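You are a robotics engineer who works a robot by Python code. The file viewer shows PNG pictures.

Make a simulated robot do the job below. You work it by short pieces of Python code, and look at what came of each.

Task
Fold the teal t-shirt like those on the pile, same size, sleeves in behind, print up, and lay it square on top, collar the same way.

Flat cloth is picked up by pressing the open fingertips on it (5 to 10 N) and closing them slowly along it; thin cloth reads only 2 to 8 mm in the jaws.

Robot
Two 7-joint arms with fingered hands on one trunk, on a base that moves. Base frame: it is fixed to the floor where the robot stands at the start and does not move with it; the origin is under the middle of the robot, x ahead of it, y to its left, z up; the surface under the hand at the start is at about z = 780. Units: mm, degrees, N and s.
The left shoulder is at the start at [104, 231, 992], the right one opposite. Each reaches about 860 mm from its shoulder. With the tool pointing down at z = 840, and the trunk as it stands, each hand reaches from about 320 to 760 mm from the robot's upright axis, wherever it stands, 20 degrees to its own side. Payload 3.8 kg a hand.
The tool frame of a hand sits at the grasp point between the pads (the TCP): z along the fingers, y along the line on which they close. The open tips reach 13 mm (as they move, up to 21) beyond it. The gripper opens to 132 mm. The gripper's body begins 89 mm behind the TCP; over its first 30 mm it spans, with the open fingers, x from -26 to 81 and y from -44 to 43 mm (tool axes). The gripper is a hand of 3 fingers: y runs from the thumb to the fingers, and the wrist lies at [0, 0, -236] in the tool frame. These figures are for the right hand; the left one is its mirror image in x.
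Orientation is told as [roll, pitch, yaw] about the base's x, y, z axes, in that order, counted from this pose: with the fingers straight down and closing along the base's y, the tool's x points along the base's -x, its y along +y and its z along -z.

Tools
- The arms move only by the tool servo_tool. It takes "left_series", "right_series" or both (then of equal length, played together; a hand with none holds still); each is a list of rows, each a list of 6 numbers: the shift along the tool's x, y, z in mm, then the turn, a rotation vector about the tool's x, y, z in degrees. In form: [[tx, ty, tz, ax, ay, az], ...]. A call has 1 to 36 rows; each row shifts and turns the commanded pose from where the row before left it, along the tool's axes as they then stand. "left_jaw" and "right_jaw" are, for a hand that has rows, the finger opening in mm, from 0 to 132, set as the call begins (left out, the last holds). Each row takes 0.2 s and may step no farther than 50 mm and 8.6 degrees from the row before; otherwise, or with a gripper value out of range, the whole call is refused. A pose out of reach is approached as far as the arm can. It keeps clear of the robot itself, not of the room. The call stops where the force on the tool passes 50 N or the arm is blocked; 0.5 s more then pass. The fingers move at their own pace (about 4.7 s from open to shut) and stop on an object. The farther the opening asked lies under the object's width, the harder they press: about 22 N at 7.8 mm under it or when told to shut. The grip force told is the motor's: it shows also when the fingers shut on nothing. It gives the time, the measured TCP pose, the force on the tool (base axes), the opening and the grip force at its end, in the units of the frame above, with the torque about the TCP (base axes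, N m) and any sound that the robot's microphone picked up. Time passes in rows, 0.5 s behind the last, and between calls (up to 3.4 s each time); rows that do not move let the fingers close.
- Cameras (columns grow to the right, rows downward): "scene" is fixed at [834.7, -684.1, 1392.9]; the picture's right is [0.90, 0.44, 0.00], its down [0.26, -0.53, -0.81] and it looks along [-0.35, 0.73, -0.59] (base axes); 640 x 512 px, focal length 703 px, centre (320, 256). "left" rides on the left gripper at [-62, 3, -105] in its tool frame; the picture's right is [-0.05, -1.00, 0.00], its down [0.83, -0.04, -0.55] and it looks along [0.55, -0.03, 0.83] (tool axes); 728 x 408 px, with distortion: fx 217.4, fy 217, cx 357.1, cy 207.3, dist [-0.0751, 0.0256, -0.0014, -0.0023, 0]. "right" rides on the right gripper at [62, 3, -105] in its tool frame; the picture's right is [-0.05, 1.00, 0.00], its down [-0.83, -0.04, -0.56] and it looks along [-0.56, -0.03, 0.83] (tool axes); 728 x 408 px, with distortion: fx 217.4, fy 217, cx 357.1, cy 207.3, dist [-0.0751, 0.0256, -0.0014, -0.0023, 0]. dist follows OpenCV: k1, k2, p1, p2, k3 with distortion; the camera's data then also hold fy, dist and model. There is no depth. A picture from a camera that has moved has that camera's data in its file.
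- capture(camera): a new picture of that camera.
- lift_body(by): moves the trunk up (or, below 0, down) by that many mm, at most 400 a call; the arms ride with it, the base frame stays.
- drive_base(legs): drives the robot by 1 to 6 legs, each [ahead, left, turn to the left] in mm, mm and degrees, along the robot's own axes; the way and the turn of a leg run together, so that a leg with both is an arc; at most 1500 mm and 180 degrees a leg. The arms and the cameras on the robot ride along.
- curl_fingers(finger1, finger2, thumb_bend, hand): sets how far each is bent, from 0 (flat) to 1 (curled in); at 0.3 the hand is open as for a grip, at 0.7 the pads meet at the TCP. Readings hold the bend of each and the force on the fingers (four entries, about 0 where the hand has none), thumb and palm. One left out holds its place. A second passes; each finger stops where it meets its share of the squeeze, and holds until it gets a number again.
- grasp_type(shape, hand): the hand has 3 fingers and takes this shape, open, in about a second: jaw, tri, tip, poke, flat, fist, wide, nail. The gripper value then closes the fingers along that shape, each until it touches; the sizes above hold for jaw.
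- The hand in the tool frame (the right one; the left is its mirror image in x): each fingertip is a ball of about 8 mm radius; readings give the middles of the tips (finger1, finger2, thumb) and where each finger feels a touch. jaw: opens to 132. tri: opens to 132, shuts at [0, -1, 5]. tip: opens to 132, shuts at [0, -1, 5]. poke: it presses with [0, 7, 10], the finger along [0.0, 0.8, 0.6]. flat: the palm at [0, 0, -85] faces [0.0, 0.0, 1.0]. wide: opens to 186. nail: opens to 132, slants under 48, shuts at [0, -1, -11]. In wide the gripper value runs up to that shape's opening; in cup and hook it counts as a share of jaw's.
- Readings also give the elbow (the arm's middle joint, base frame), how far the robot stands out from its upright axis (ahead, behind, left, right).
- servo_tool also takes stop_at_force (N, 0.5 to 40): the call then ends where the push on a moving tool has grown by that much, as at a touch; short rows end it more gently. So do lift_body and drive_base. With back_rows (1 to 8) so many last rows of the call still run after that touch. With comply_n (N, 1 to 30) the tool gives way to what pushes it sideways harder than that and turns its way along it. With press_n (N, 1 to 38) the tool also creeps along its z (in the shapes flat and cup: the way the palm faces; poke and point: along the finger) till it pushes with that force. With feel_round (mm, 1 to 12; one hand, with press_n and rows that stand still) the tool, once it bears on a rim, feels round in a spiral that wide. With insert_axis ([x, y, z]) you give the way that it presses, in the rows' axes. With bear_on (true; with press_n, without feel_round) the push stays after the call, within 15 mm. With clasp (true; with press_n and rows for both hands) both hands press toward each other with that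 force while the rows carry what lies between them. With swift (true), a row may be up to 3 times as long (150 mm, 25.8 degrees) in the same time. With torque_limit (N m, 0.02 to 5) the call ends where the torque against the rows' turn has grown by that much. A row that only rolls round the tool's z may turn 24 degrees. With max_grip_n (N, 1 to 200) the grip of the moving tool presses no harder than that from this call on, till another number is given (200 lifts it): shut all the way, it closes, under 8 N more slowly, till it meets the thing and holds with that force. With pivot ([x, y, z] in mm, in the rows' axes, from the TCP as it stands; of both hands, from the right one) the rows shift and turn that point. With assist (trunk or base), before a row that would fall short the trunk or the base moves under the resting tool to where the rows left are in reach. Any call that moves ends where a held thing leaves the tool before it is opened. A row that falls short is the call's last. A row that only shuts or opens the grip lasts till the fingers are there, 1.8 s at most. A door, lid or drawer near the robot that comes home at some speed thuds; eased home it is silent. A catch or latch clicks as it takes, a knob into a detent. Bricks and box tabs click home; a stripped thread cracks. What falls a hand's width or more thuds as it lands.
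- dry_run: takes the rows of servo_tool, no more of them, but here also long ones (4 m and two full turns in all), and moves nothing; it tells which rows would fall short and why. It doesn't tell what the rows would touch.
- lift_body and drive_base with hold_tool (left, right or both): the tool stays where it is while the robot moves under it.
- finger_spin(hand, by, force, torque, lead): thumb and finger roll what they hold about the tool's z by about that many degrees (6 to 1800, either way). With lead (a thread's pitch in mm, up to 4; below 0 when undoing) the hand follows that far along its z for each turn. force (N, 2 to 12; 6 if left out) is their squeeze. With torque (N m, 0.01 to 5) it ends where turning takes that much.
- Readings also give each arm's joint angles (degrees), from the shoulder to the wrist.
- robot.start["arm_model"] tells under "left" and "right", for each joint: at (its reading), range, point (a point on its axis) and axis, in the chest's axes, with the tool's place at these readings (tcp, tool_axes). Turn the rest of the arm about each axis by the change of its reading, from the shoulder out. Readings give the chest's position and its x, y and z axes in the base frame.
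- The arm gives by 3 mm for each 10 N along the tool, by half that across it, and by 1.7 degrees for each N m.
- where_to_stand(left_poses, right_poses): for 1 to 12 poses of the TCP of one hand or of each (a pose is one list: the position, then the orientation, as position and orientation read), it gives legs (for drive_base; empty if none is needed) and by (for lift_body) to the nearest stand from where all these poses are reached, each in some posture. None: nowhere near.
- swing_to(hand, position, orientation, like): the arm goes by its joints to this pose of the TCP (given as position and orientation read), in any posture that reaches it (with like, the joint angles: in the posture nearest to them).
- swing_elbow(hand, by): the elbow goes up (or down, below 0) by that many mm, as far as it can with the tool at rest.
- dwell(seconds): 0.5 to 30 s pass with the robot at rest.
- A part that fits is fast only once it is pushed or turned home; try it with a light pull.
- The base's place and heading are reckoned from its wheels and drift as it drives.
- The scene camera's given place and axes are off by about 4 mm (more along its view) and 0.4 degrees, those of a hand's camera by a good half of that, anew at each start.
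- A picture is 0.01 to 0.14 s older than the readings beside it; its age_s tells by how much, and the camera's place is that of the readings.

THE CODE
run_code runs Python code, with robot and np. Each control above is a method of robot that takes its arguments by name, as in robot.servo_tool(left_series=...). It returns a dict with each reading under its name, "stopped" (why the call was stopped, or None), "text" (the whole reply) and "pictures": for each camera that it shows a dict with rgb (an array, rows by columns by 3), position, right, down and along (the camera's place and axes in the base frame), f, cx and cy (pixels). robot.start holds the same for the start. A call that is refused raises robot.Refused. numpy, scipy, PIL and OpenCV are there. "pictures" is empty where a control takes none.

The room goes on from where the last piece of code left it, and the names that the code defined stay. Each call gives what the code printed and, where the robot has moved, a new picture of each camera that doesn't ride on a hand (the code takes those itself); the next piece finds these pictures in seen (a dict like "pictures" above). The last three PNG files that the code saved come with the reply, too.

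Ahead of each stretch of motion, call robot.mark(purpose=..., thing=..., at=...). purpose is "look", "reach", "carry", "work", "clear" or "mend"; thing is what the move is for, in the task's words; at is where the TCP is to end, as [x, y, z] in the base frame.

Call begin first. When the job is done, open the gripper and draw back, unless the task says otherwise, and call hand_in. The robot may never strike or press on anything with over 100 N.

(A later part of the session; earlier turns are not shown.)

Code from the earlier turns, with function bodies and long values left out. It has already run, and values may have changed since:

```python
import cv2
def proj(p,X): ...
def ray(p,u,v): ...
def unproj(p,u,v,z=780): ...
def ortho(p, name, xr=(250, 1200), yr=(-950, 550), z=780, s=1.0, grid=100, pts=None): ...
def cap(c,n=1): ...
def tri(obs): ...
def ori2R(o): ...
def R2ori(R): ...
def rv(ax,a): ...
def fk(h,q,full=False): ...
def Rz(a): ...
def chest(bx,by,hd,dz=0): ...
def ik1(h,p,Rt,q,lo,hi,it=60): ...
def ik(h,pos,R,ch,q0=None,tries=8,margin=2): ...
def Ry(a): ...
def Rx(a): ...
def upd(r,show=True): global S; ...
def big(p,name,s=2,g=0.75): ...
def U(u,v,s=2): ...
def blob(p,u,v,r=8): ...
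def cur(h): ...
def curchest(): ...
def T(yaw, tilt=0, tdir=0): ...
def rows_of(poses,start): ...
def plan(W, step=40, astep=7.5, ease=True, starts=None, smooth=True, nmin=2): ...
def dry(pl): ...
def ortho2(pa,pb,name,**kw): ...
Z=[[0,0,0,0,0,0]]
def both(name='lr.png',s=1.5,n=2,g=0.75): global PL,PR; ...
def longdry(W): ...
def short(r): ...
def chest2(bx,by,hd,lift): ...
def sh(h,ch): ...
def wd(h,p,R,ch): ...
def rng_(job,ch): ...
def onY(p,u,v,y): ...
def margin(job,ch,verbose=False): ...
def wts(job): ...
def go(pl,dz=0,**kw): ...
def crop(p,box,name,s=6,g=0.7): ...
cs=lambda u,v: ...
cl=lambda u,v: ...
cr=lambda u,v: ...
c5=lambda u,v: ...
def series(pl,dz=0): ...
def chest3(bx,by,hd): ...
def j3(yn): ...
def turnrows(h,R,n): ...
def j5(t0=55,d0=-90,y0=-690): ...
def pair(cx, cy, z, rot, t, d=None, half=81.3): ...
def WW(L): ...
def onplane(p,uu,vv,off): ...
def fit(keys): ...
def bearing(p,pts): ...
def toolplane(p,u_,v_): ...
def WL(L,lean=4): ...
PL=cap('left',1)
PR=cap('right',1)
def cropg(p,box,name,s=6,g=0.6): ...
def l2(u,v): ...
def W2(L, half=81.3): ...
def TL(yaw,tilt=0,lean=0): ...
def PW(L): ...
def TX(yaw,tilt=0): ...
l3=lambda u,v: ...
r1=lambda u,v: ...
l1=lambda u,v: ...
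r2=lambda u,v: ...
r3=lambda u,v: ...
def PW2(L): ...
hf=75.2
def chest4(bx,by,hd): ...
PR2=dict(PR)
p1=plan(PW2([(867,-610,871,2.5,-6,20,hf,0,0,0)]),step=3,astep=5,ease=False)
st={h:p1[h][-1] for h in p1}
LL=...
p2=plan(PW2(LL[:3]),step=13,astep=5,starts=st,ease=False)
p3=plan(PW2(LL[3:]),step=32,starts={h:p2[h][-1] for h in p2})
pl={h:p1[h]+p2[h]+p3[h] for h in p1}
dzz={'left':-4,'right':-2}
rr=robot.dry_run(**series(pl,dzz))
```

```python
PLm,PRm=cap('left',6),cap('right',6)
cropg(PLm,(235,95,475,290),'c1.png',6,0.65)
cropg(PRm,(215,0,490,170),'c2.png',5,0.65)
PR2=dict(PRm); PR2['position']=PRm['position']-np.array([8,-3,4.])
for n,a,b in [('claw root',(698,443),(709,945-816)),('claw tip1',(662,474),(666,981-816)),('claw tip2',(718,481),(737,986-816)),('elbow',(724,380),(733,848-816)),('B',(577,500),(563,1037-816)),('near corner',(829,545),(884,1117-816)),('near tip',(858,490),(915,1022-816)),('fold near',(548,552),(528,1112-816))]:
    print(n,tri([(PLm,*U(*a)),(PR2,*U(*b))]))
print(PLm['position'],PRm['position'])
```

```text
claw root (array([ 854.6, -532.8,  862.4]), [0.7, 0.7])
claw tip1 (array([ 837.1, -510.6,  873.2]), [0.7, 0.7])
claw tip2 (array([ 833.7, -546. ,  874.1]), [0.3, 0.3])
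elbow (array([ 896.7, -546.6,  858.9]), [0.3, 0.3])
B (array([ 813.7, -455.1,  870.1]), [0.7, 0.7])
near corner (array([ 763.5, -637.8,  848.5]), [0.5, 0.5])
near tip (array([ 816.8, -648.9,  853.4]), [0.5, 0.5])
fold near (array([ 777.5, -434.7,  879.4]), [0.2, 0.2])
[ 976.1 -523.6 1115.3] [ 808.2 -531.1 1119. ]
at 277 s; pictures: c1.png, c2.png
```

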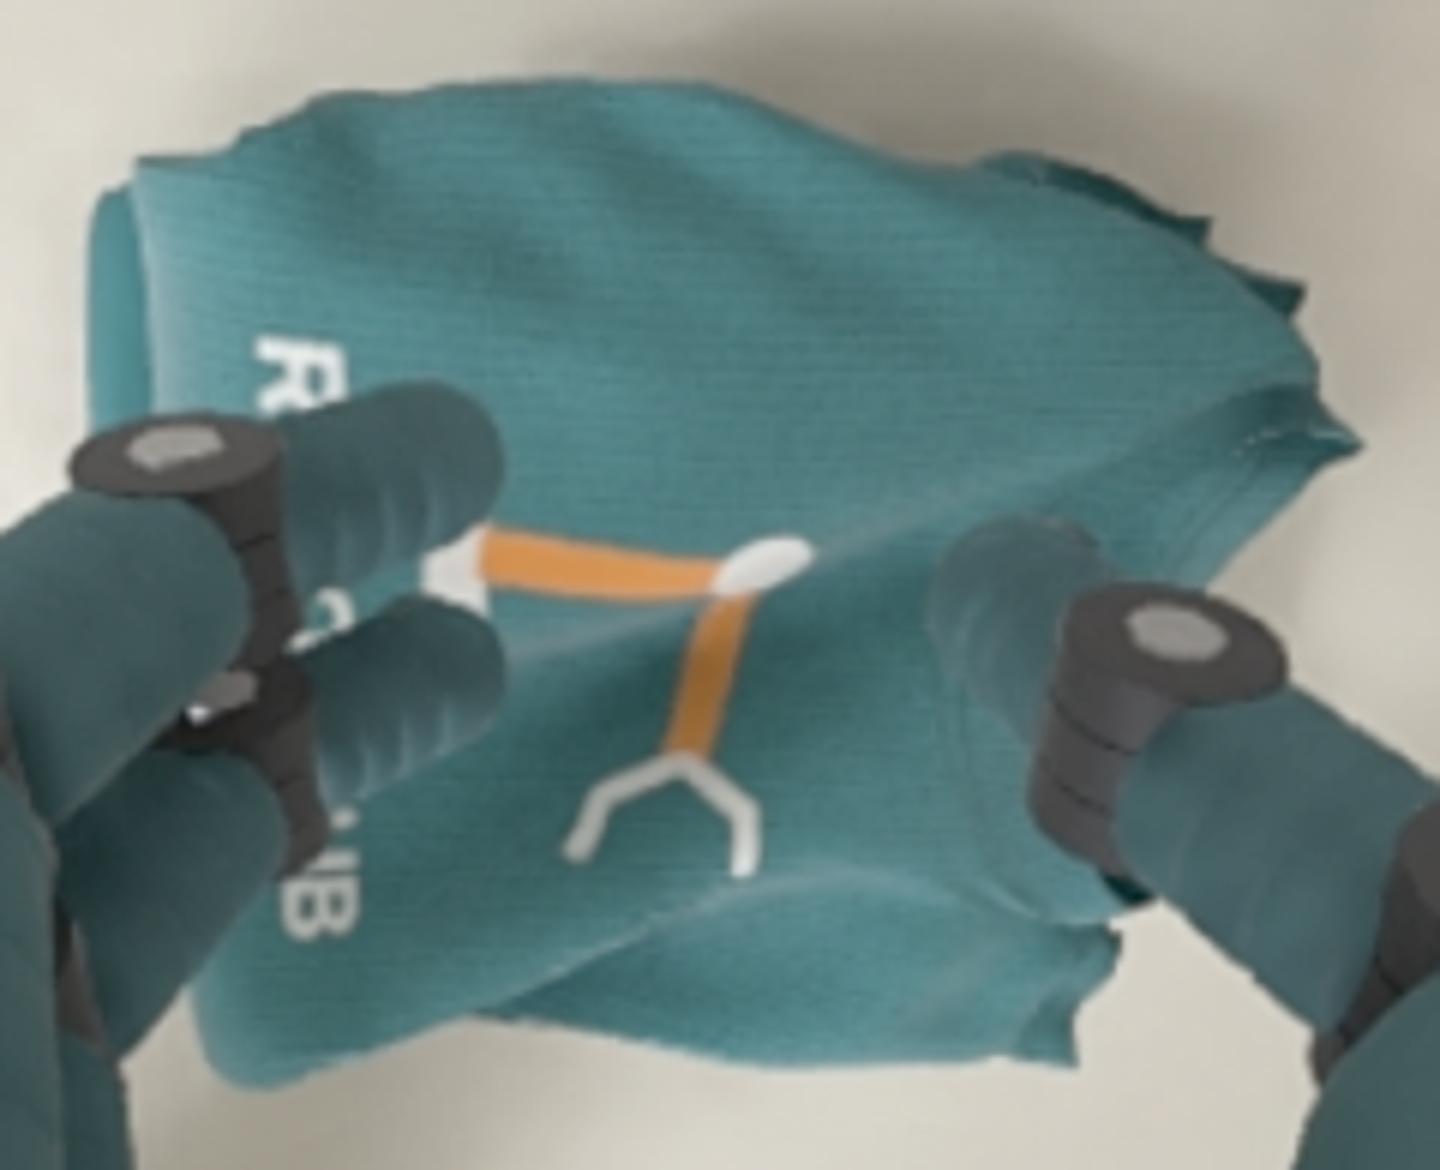

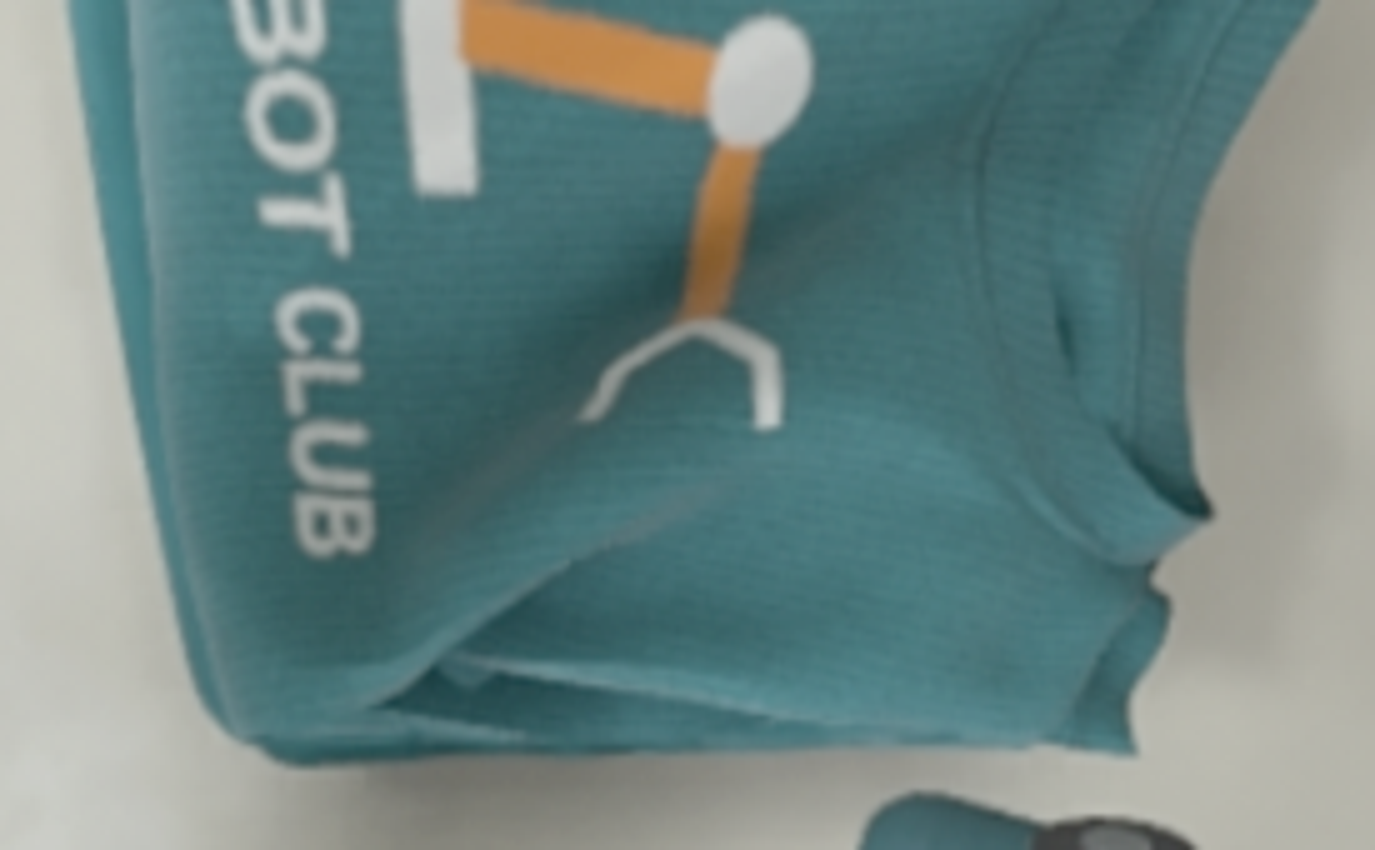

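```python
W={'left':[([934,-480,930],TL(1,0,8)),([932,-464,874],TL(1,0,6))],'right':[([795,-485,935],TL(181,0,7)),([803,-466,878],TL(181,0,5))]}
W['left']=[([942,-480,930],TL(1,0,8)),([944,-464,874],TL(1,0,6))]
pl=plan(W,step=28); rr=robot.dry_run(**series(pl)); print(len(pl['left']),short(rr))
if 'every row' in rr['text']:
    robot.mark(purpose='work',thing='teal t-shirt',at=[937,-449,862])
    go(pl)
    upd(robot.servo_tool(left_series=Z*4,right_series=Z*4,press_n=2.5))
    both('a.png',1.6,2)
    ortho2(PL,PR,'o2.png',xr=(720,1020),yr=(-720,-340),z=850,s=2,grid=25)
```

```text
8 every row is in reach
t 278.9 stopped None base [291.0, -233.4, -42.2] chest [326.9, -265.6, 1045.1]
  left [944.6, -463.4, 874.6] [-0.2, -6.4, 1.2] F [-0.4, -0.2, 1.2] w 39.1 g 0.1 q [119.6, 64.5, -82.6, 75.2, -85.4, 88.0, -9.7]
  right [803.2, -465.4, 878.1] [0.0, 5.3, -179.0] F [0.1, 0.5, 0.3] w 36.3 g 0.1 q [131.7, 12.2, -80.3, 54.4, -81.1, 85.6, -62.7]
t 280.2 stopped None base [291.0, -233.4, -42.2] chest [326.9, -265.6, 1045.1]
  left [944.0, -463.6, 873.0] [-0.2, -6.3, 1.1] F [-0.4, 0.0, 1.3] w 41.2 g 0.0 q [119.5, 64.4, -82.7, 75.2, -85.4, 87.9, -9.6]
  right [804.0, -466.3, 875.2] [0.0, 5.4, -179.0] F [0.0, 0.5, 0.9] w 36.0 g 0.0 q [131.4, 12.1, -80.4, 54.3, -81.2, 85.4, -62.8]
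at 280 s; pictures: scene, a.png, o2.png
```

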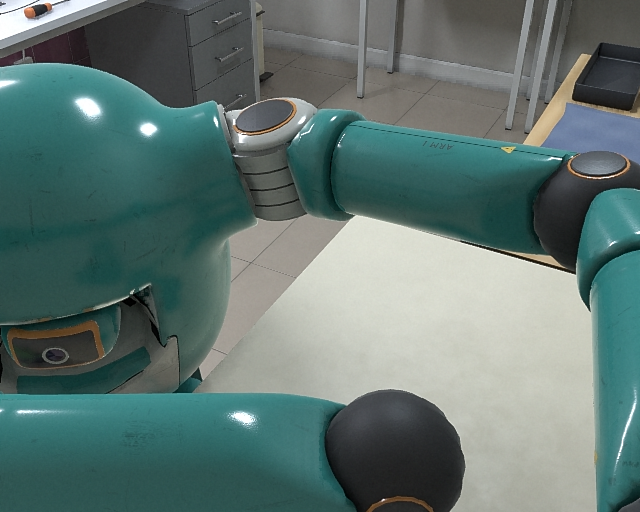

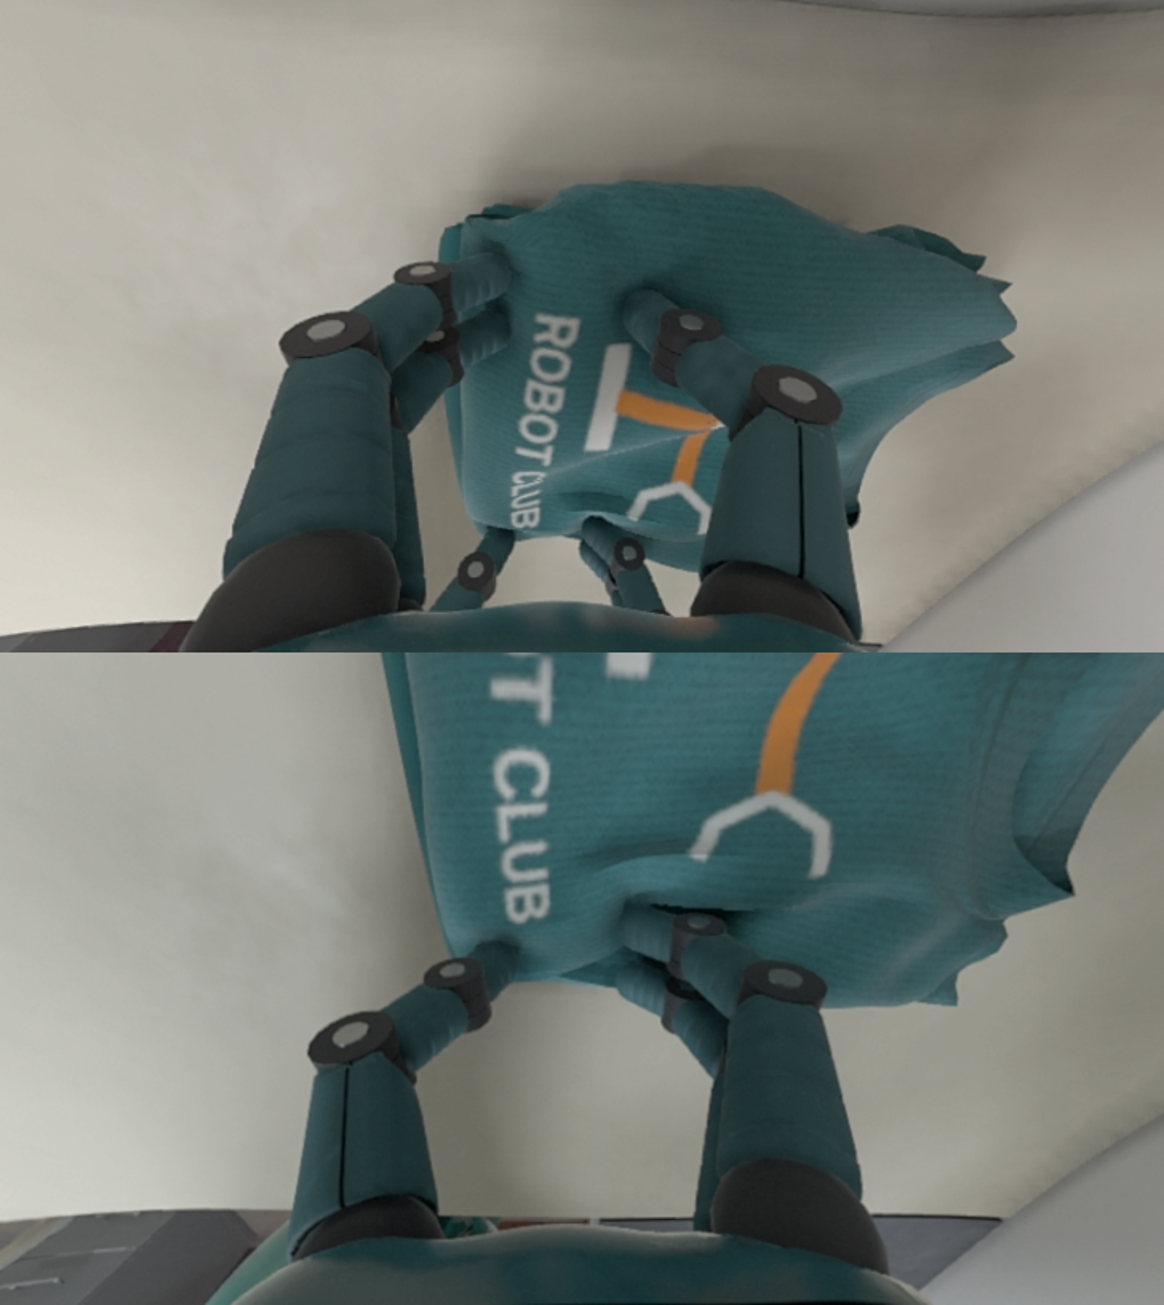

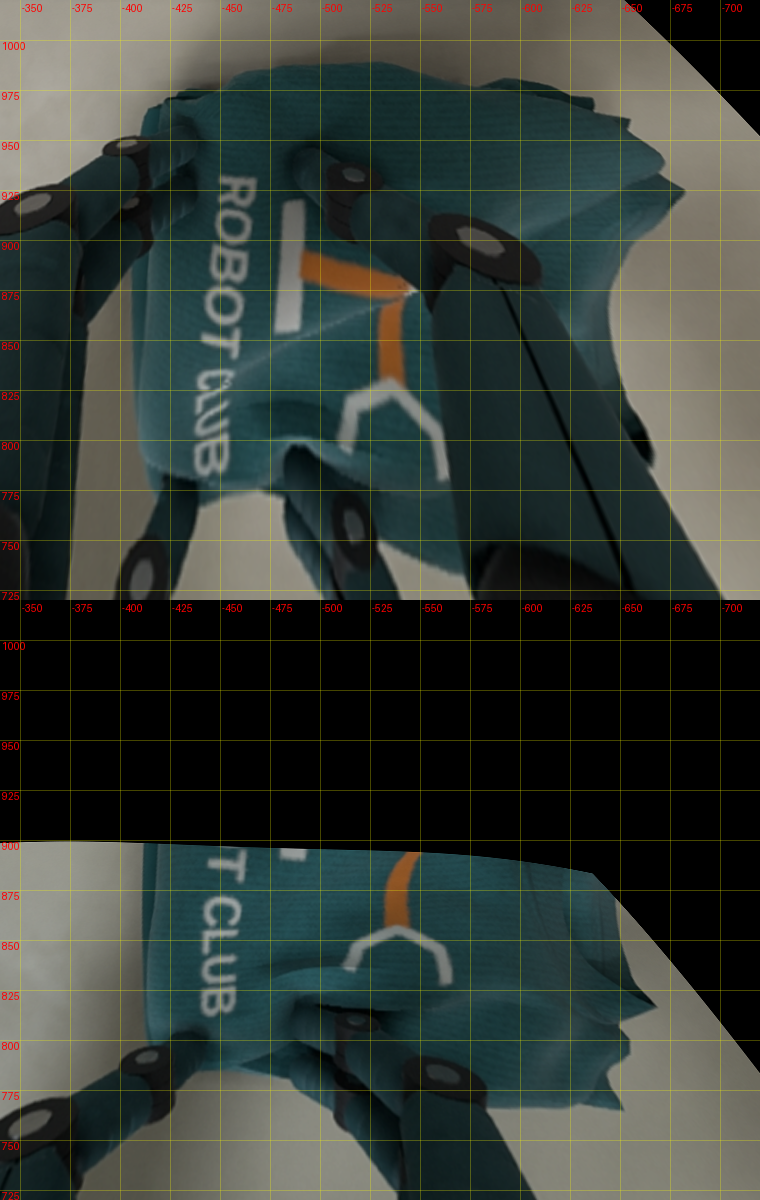

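```python
d=np.array([-8,13,0.])
rows={h+'_series':[[*map(float,cur(h)[1].T@d/5),0,0,0]]*5 for h in ('left','right')}
upd(robot.servo_tool(**rows))
both('a.png',1.6,2)
ortho2(PL,PR,'o2.png',xr=(720,1020),yr=(-720,-340),z=850,s=2,grid=25)
```

```text
t 281.6 stopped None base [291.0, -233.4, -42.2] chest [327.0, -265.6, 1045.0]
  left [937.0, -451.1, 872.8] [-0.2, -6.4, 1.2] F [0.0, -0.5, 0.6] w 39.7 g 0.2 q [119.1, 67.2, -82.4, 79.8, -85.4, 87.7, -7.7]
  right [796.6, -452.7, 874.6] [0.0, 5.4, -179.0] F [0.6, 0.1, 0.2] w 36.3 g 0.1 q [131.6, 12.6, -80.4, 57.9, -81.4, 85.0, -59.5]
at 282 s; pictures: scene, a.png, o2.png
```

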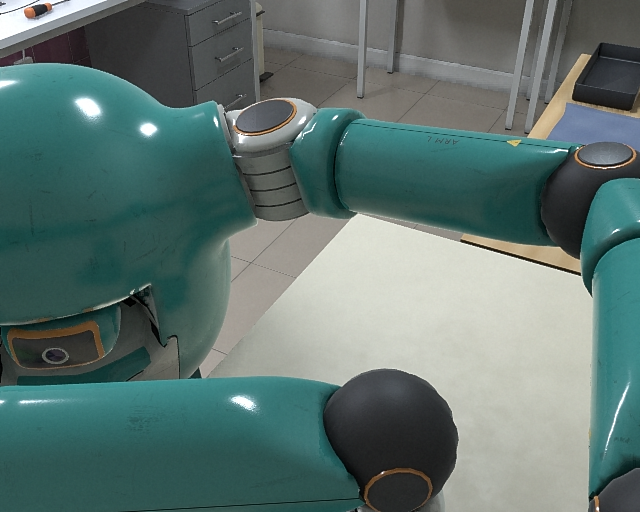

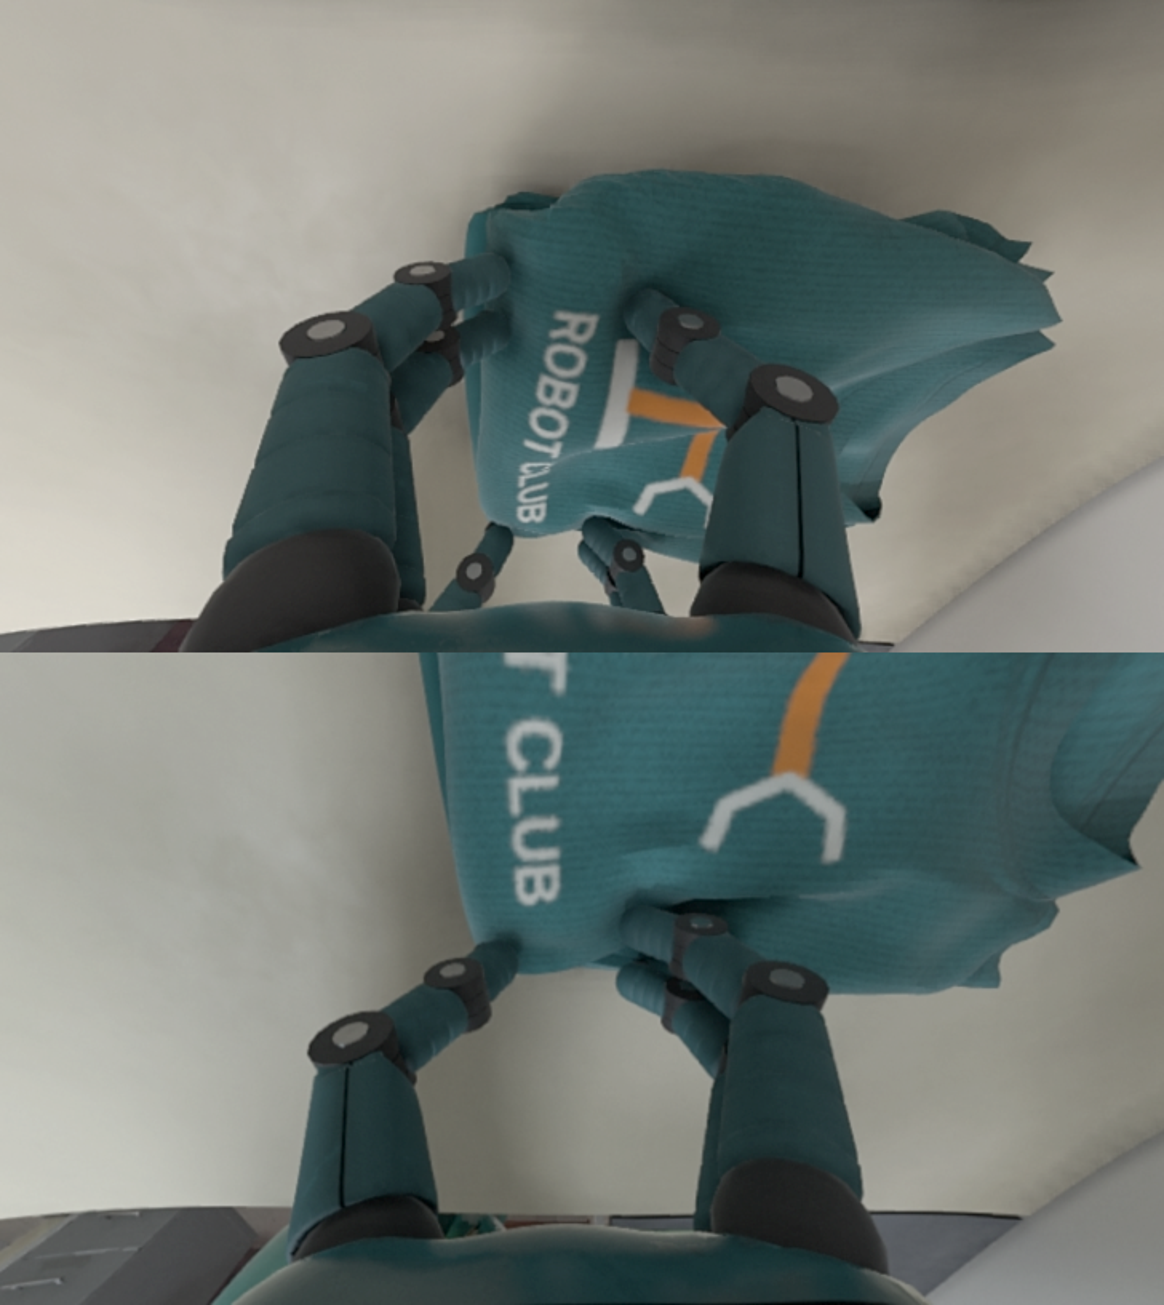

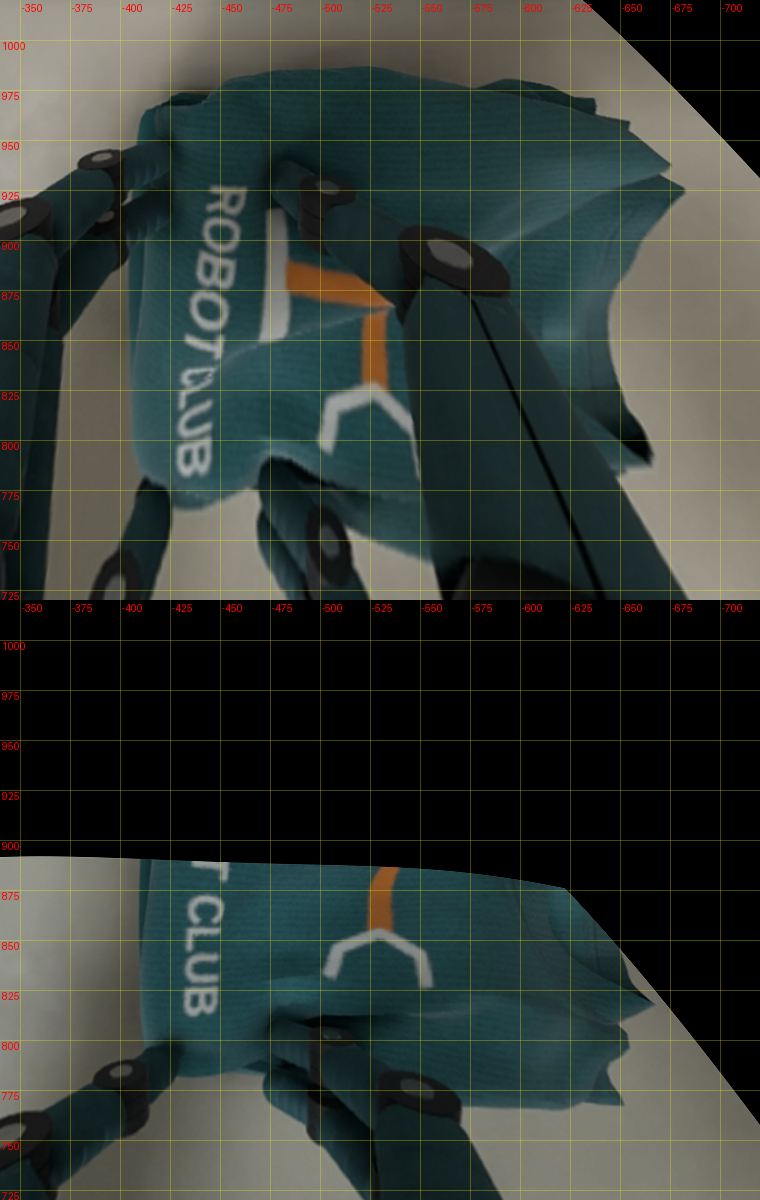

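```python
W={'left':[([936,-451,915],TL(1,0,7)),([925,-480,985],TL(0,3,13)),([912,-490,1020],TL(0,5,18))],'right':[([795,-453,917],TL(181,0,6)),([765,-490,985],TL(180,3,14)),([738,-510,1020],TL(180,5,22))]}
pl=plan(W,step=30); rr=robot.dry_run(**series(pl)); print(len(pl['left']),short(rr))
if 'every row' in rr['text']:
    robot.mark(purpose='clear',thing='teal t-shirt',at=[912,-490,1020])
    go(pl,left_jaw=110,right_jaw=110)
    both('now.png',2,5)
    ortho2(PL,PR,'o.png',xr=(720,1020),yr=(-720,-340),z=856,s=2.6,grid=25)
```

```text
8 every row is in reach
t 283.7 stopped None base [291.0, -233.4, -42.2] chest [327.0, -265.6, 1045.0]
  left [912.6, -489.9, 1019.9] [-4.8, -17.8, 0.1] F [0.0, 0.3, 0.0] w 110.7 g 0.2 q [133.3, 64.3, -78.2, 81.2, -89.8, 97.7, -3.3]
  right [737.4, -509.7, 1020.7] [5.1, 21.9, -180.0] F [0.3, 0.7, -0.1] w 110.0 g 0.1 q [140.4, 37.5, -74.1, 90.3, -85.3, 84.8, -45.3]
at 284 s; pictures: scene, now.png, o.png
```

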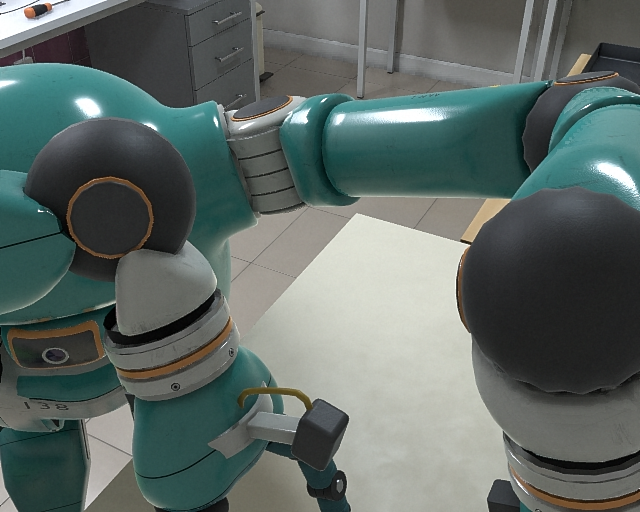

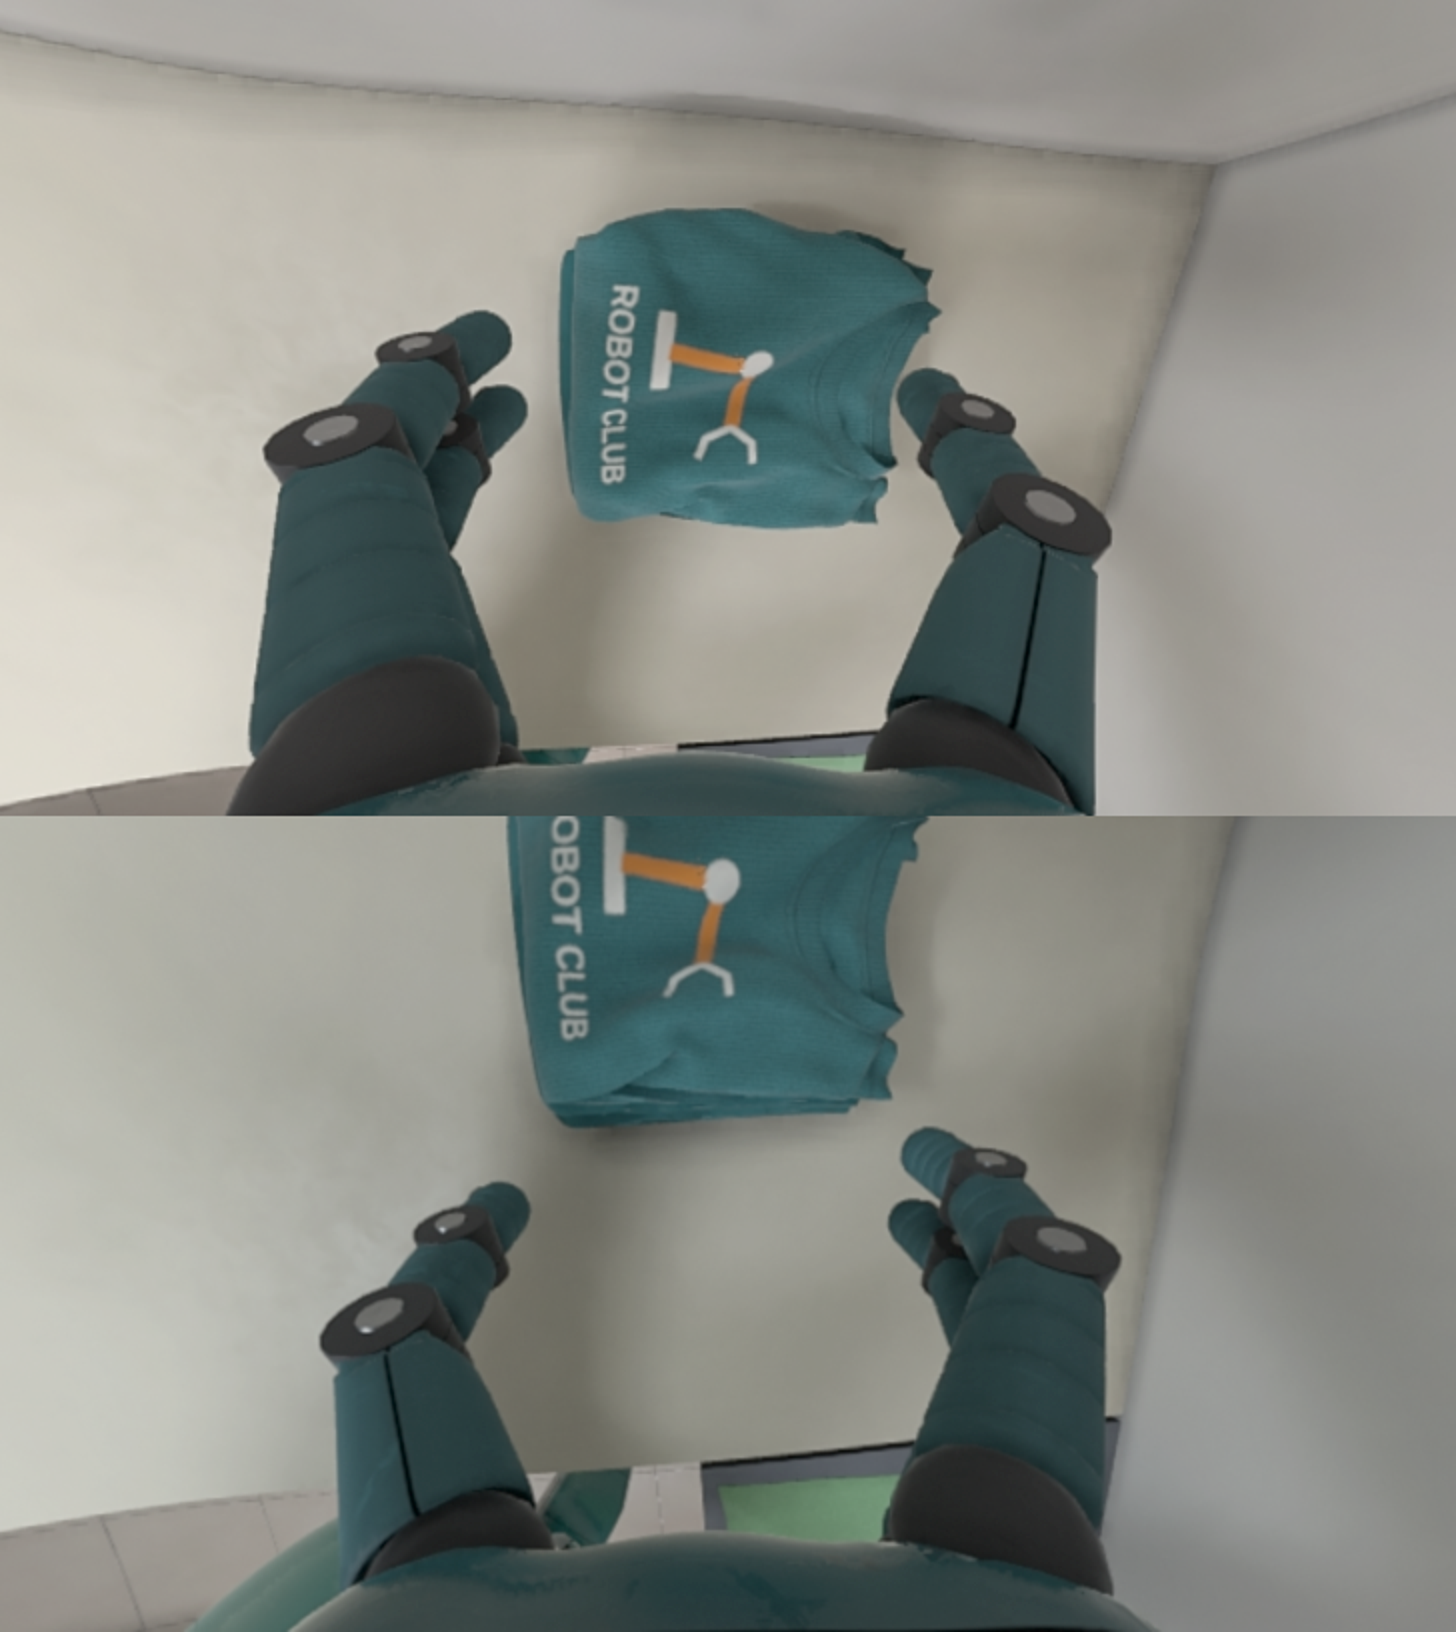

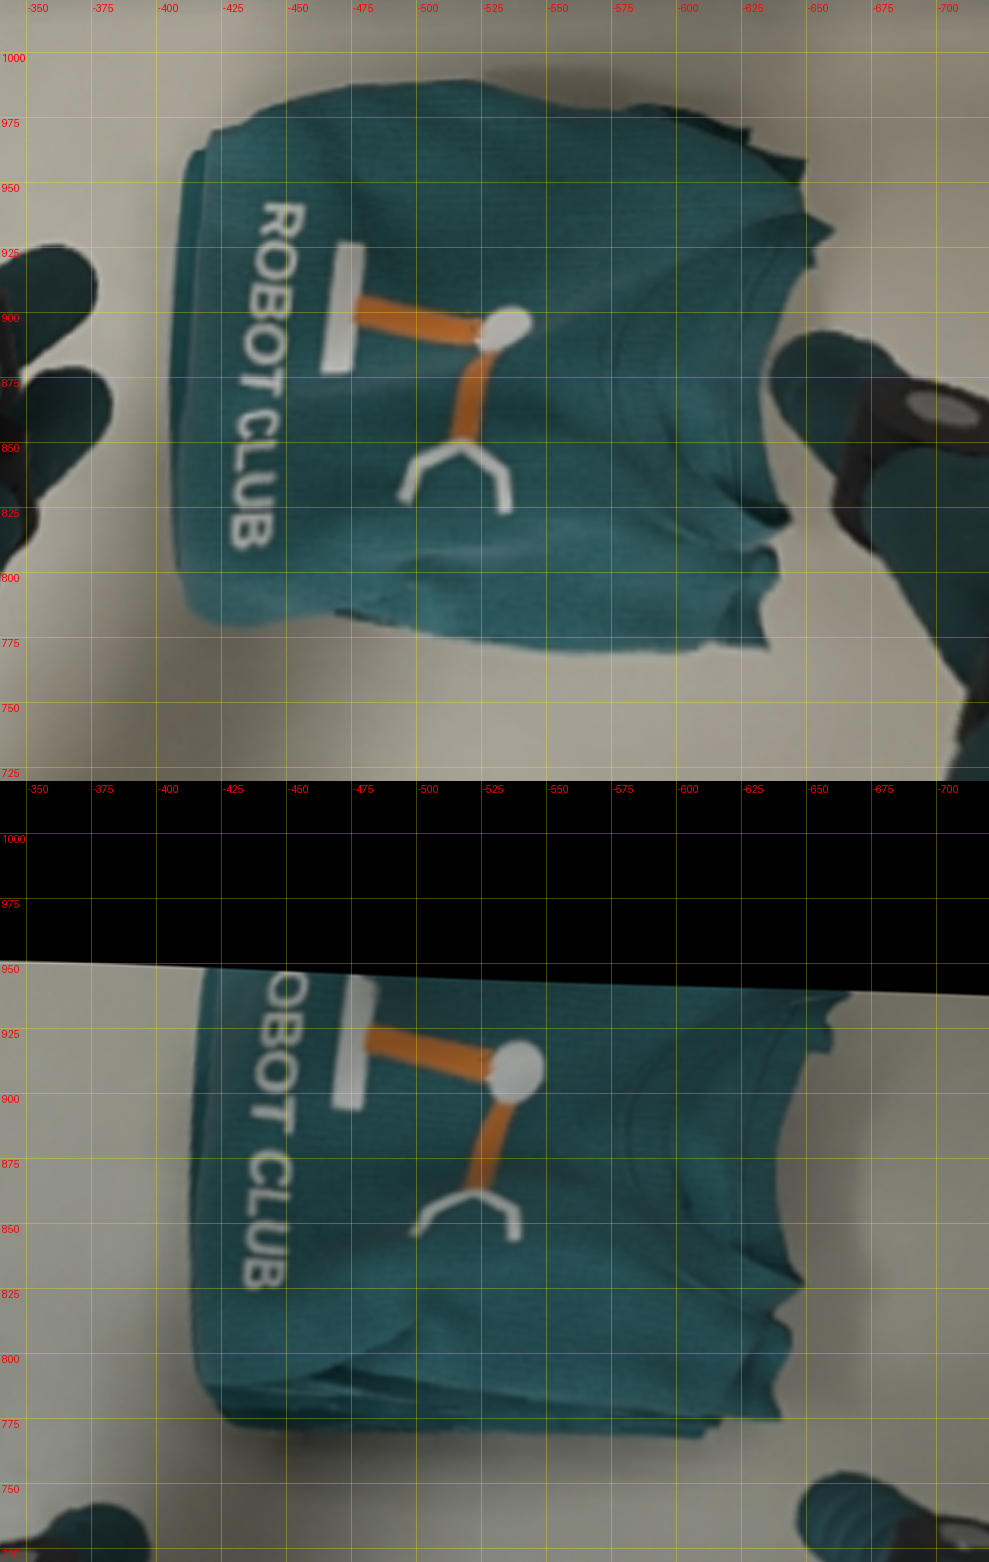

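```python
s_=2.0; im=ortho(PL,None,xr=(740,1010),yr=(-680,-395),z=856,s=s_,grid=0).astype(float)
m=((im[...,1]-im[...,0])>14).astype(np.uint8)
yy=-395-np.arange(m.shape[1])/s_; xx=1010-np.arange(m.shape[0])/s_
m[np.ix_((xx<897)&(xx>822),yy<-634)]=0; m[np.ix_(xx<=822,yy<-648)]=0; m[:,yy>-410]=0
w=[(m[:,j].sum()/s_) for j in range(m.shape[1]) if -620<yy[j]<-430]
I,J=np.nonzero(m); P=np.c_[xx[I],yy[J]].astype(np.float32)
print('width min/median/max',np.min(w),np.median(w),np.max(w),'rect',cv2.minAreaRect(P),'centroid',P.mean(0))
W={'left':[([810,-410,1035],TL(-10,3,14))],'right':[([650,-480,1035],TL(170,3,16))]}
pl=plan(W,step=35); rr=robot.dry_run(**series(pl)); print(len(pl['left']),short(rr))
if 'every row' in rr['text']:
    robot.mark(purpose='clear',thing='teal t-shirt',at=[810,-410,1035])
    go(pl,left_jaw=132,right_jaw=132)
    both('now.png',2,3)
    ortho(PL,'o.png',xr=(720,1020),yr=(-720,-340),z=856,s=2.6,grid=25);
```

```text
width min/median/max 125.5 192.5 212.5 rect ((879.4664916992188, -529.0848999023438), (248.72418212890625, 216.55441284179688), 85.35796356201172) centroid [ 877.76166 -528.6641 ]
6 every row is in reach
t 285.4 stopped None base [291.0, -233.4, -42.2] chest [327.4, -266.0, 1043.9]
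  left [810.3, -410.0, 1035.1] [-0.5, -14.2, -10.4] F [0.2, -0.1, 0.1] w 130.8 g 0.0 q [137.0, 75.7, -74.1, 107.0, -77.3, 104.0, 3.7]
  right [650.1, -480.1, 1034.1] [0.2, 16.4, 169.6] F [0.3, 0.7, -0.4] w 131.8 g 0.0 q [143.8, 43.7, -71.1, 103.7, -74.8, 89.4, -27.2]
at 285 s; pictures: scene, now.png, o.png
```

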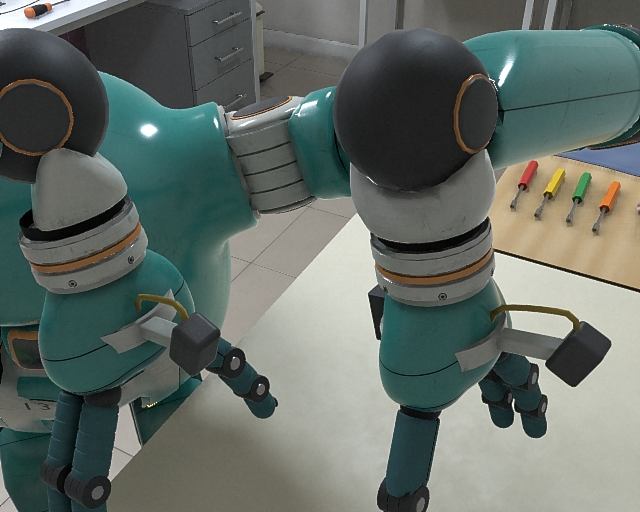

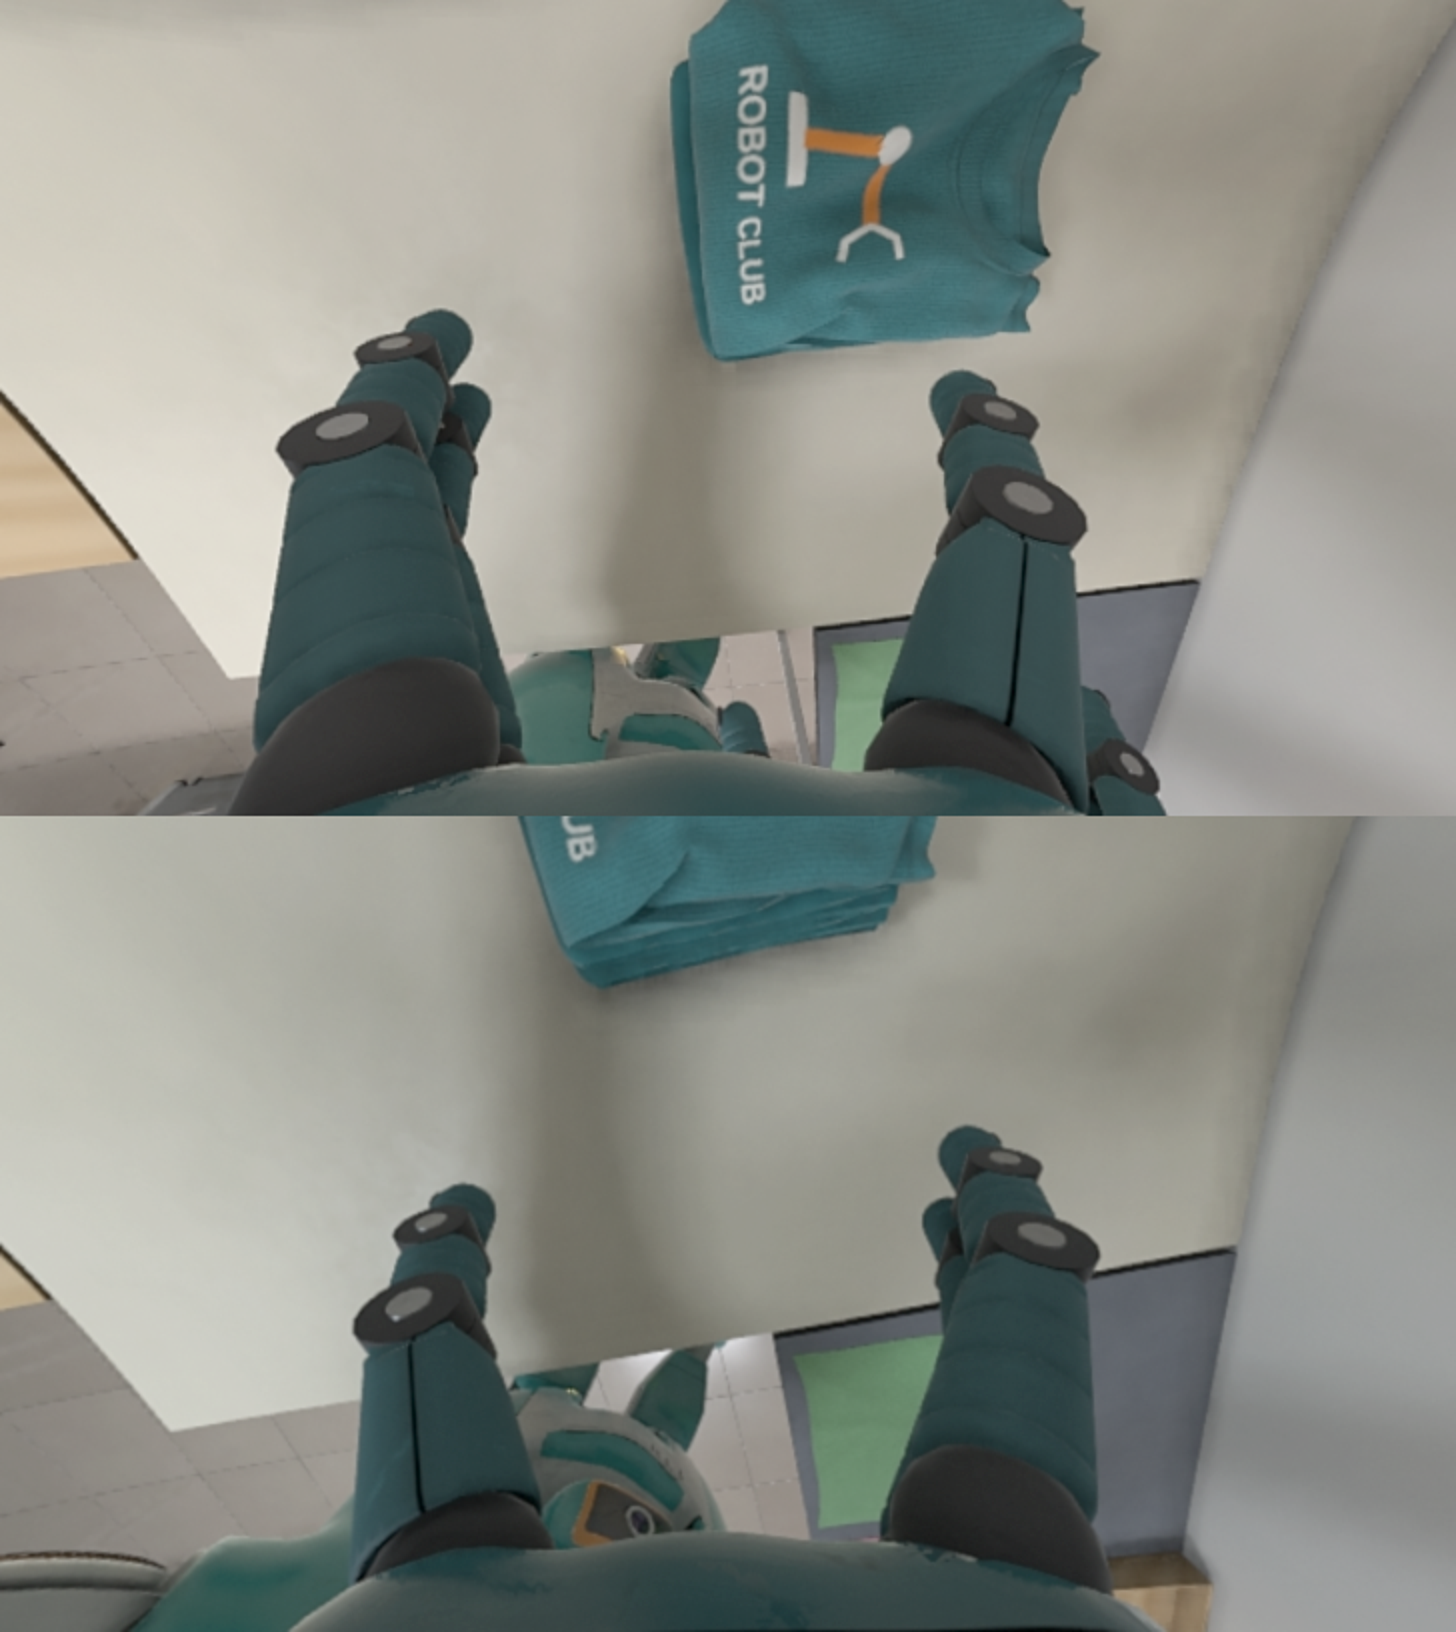

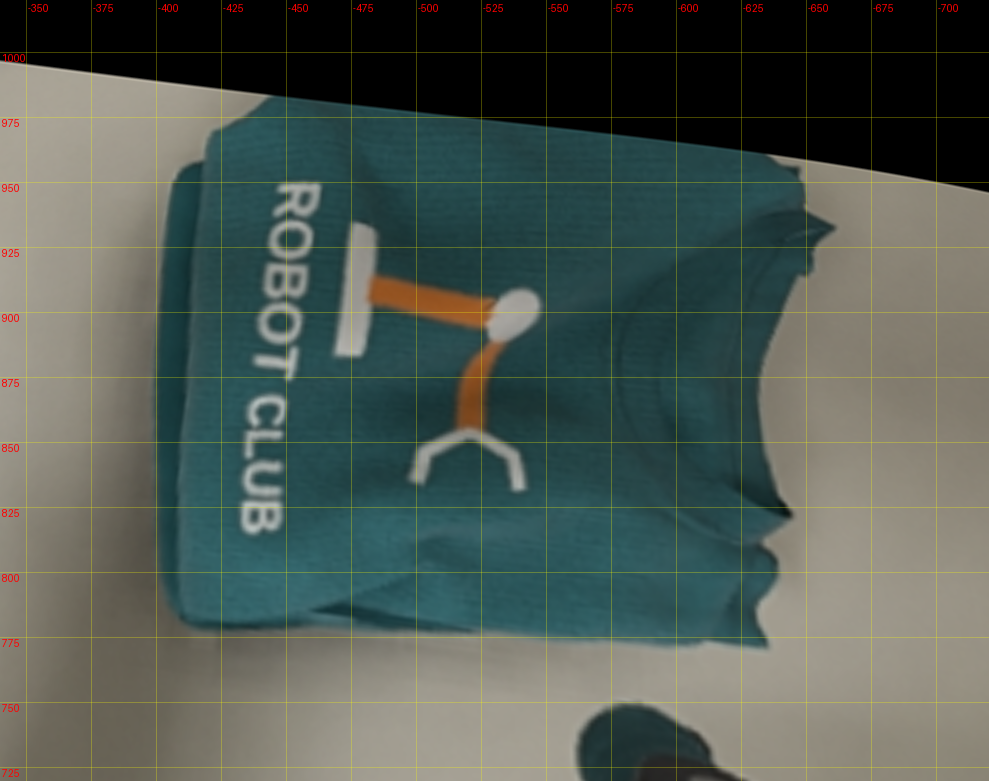

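Request:
hand_in()

```text
Handed in.
```

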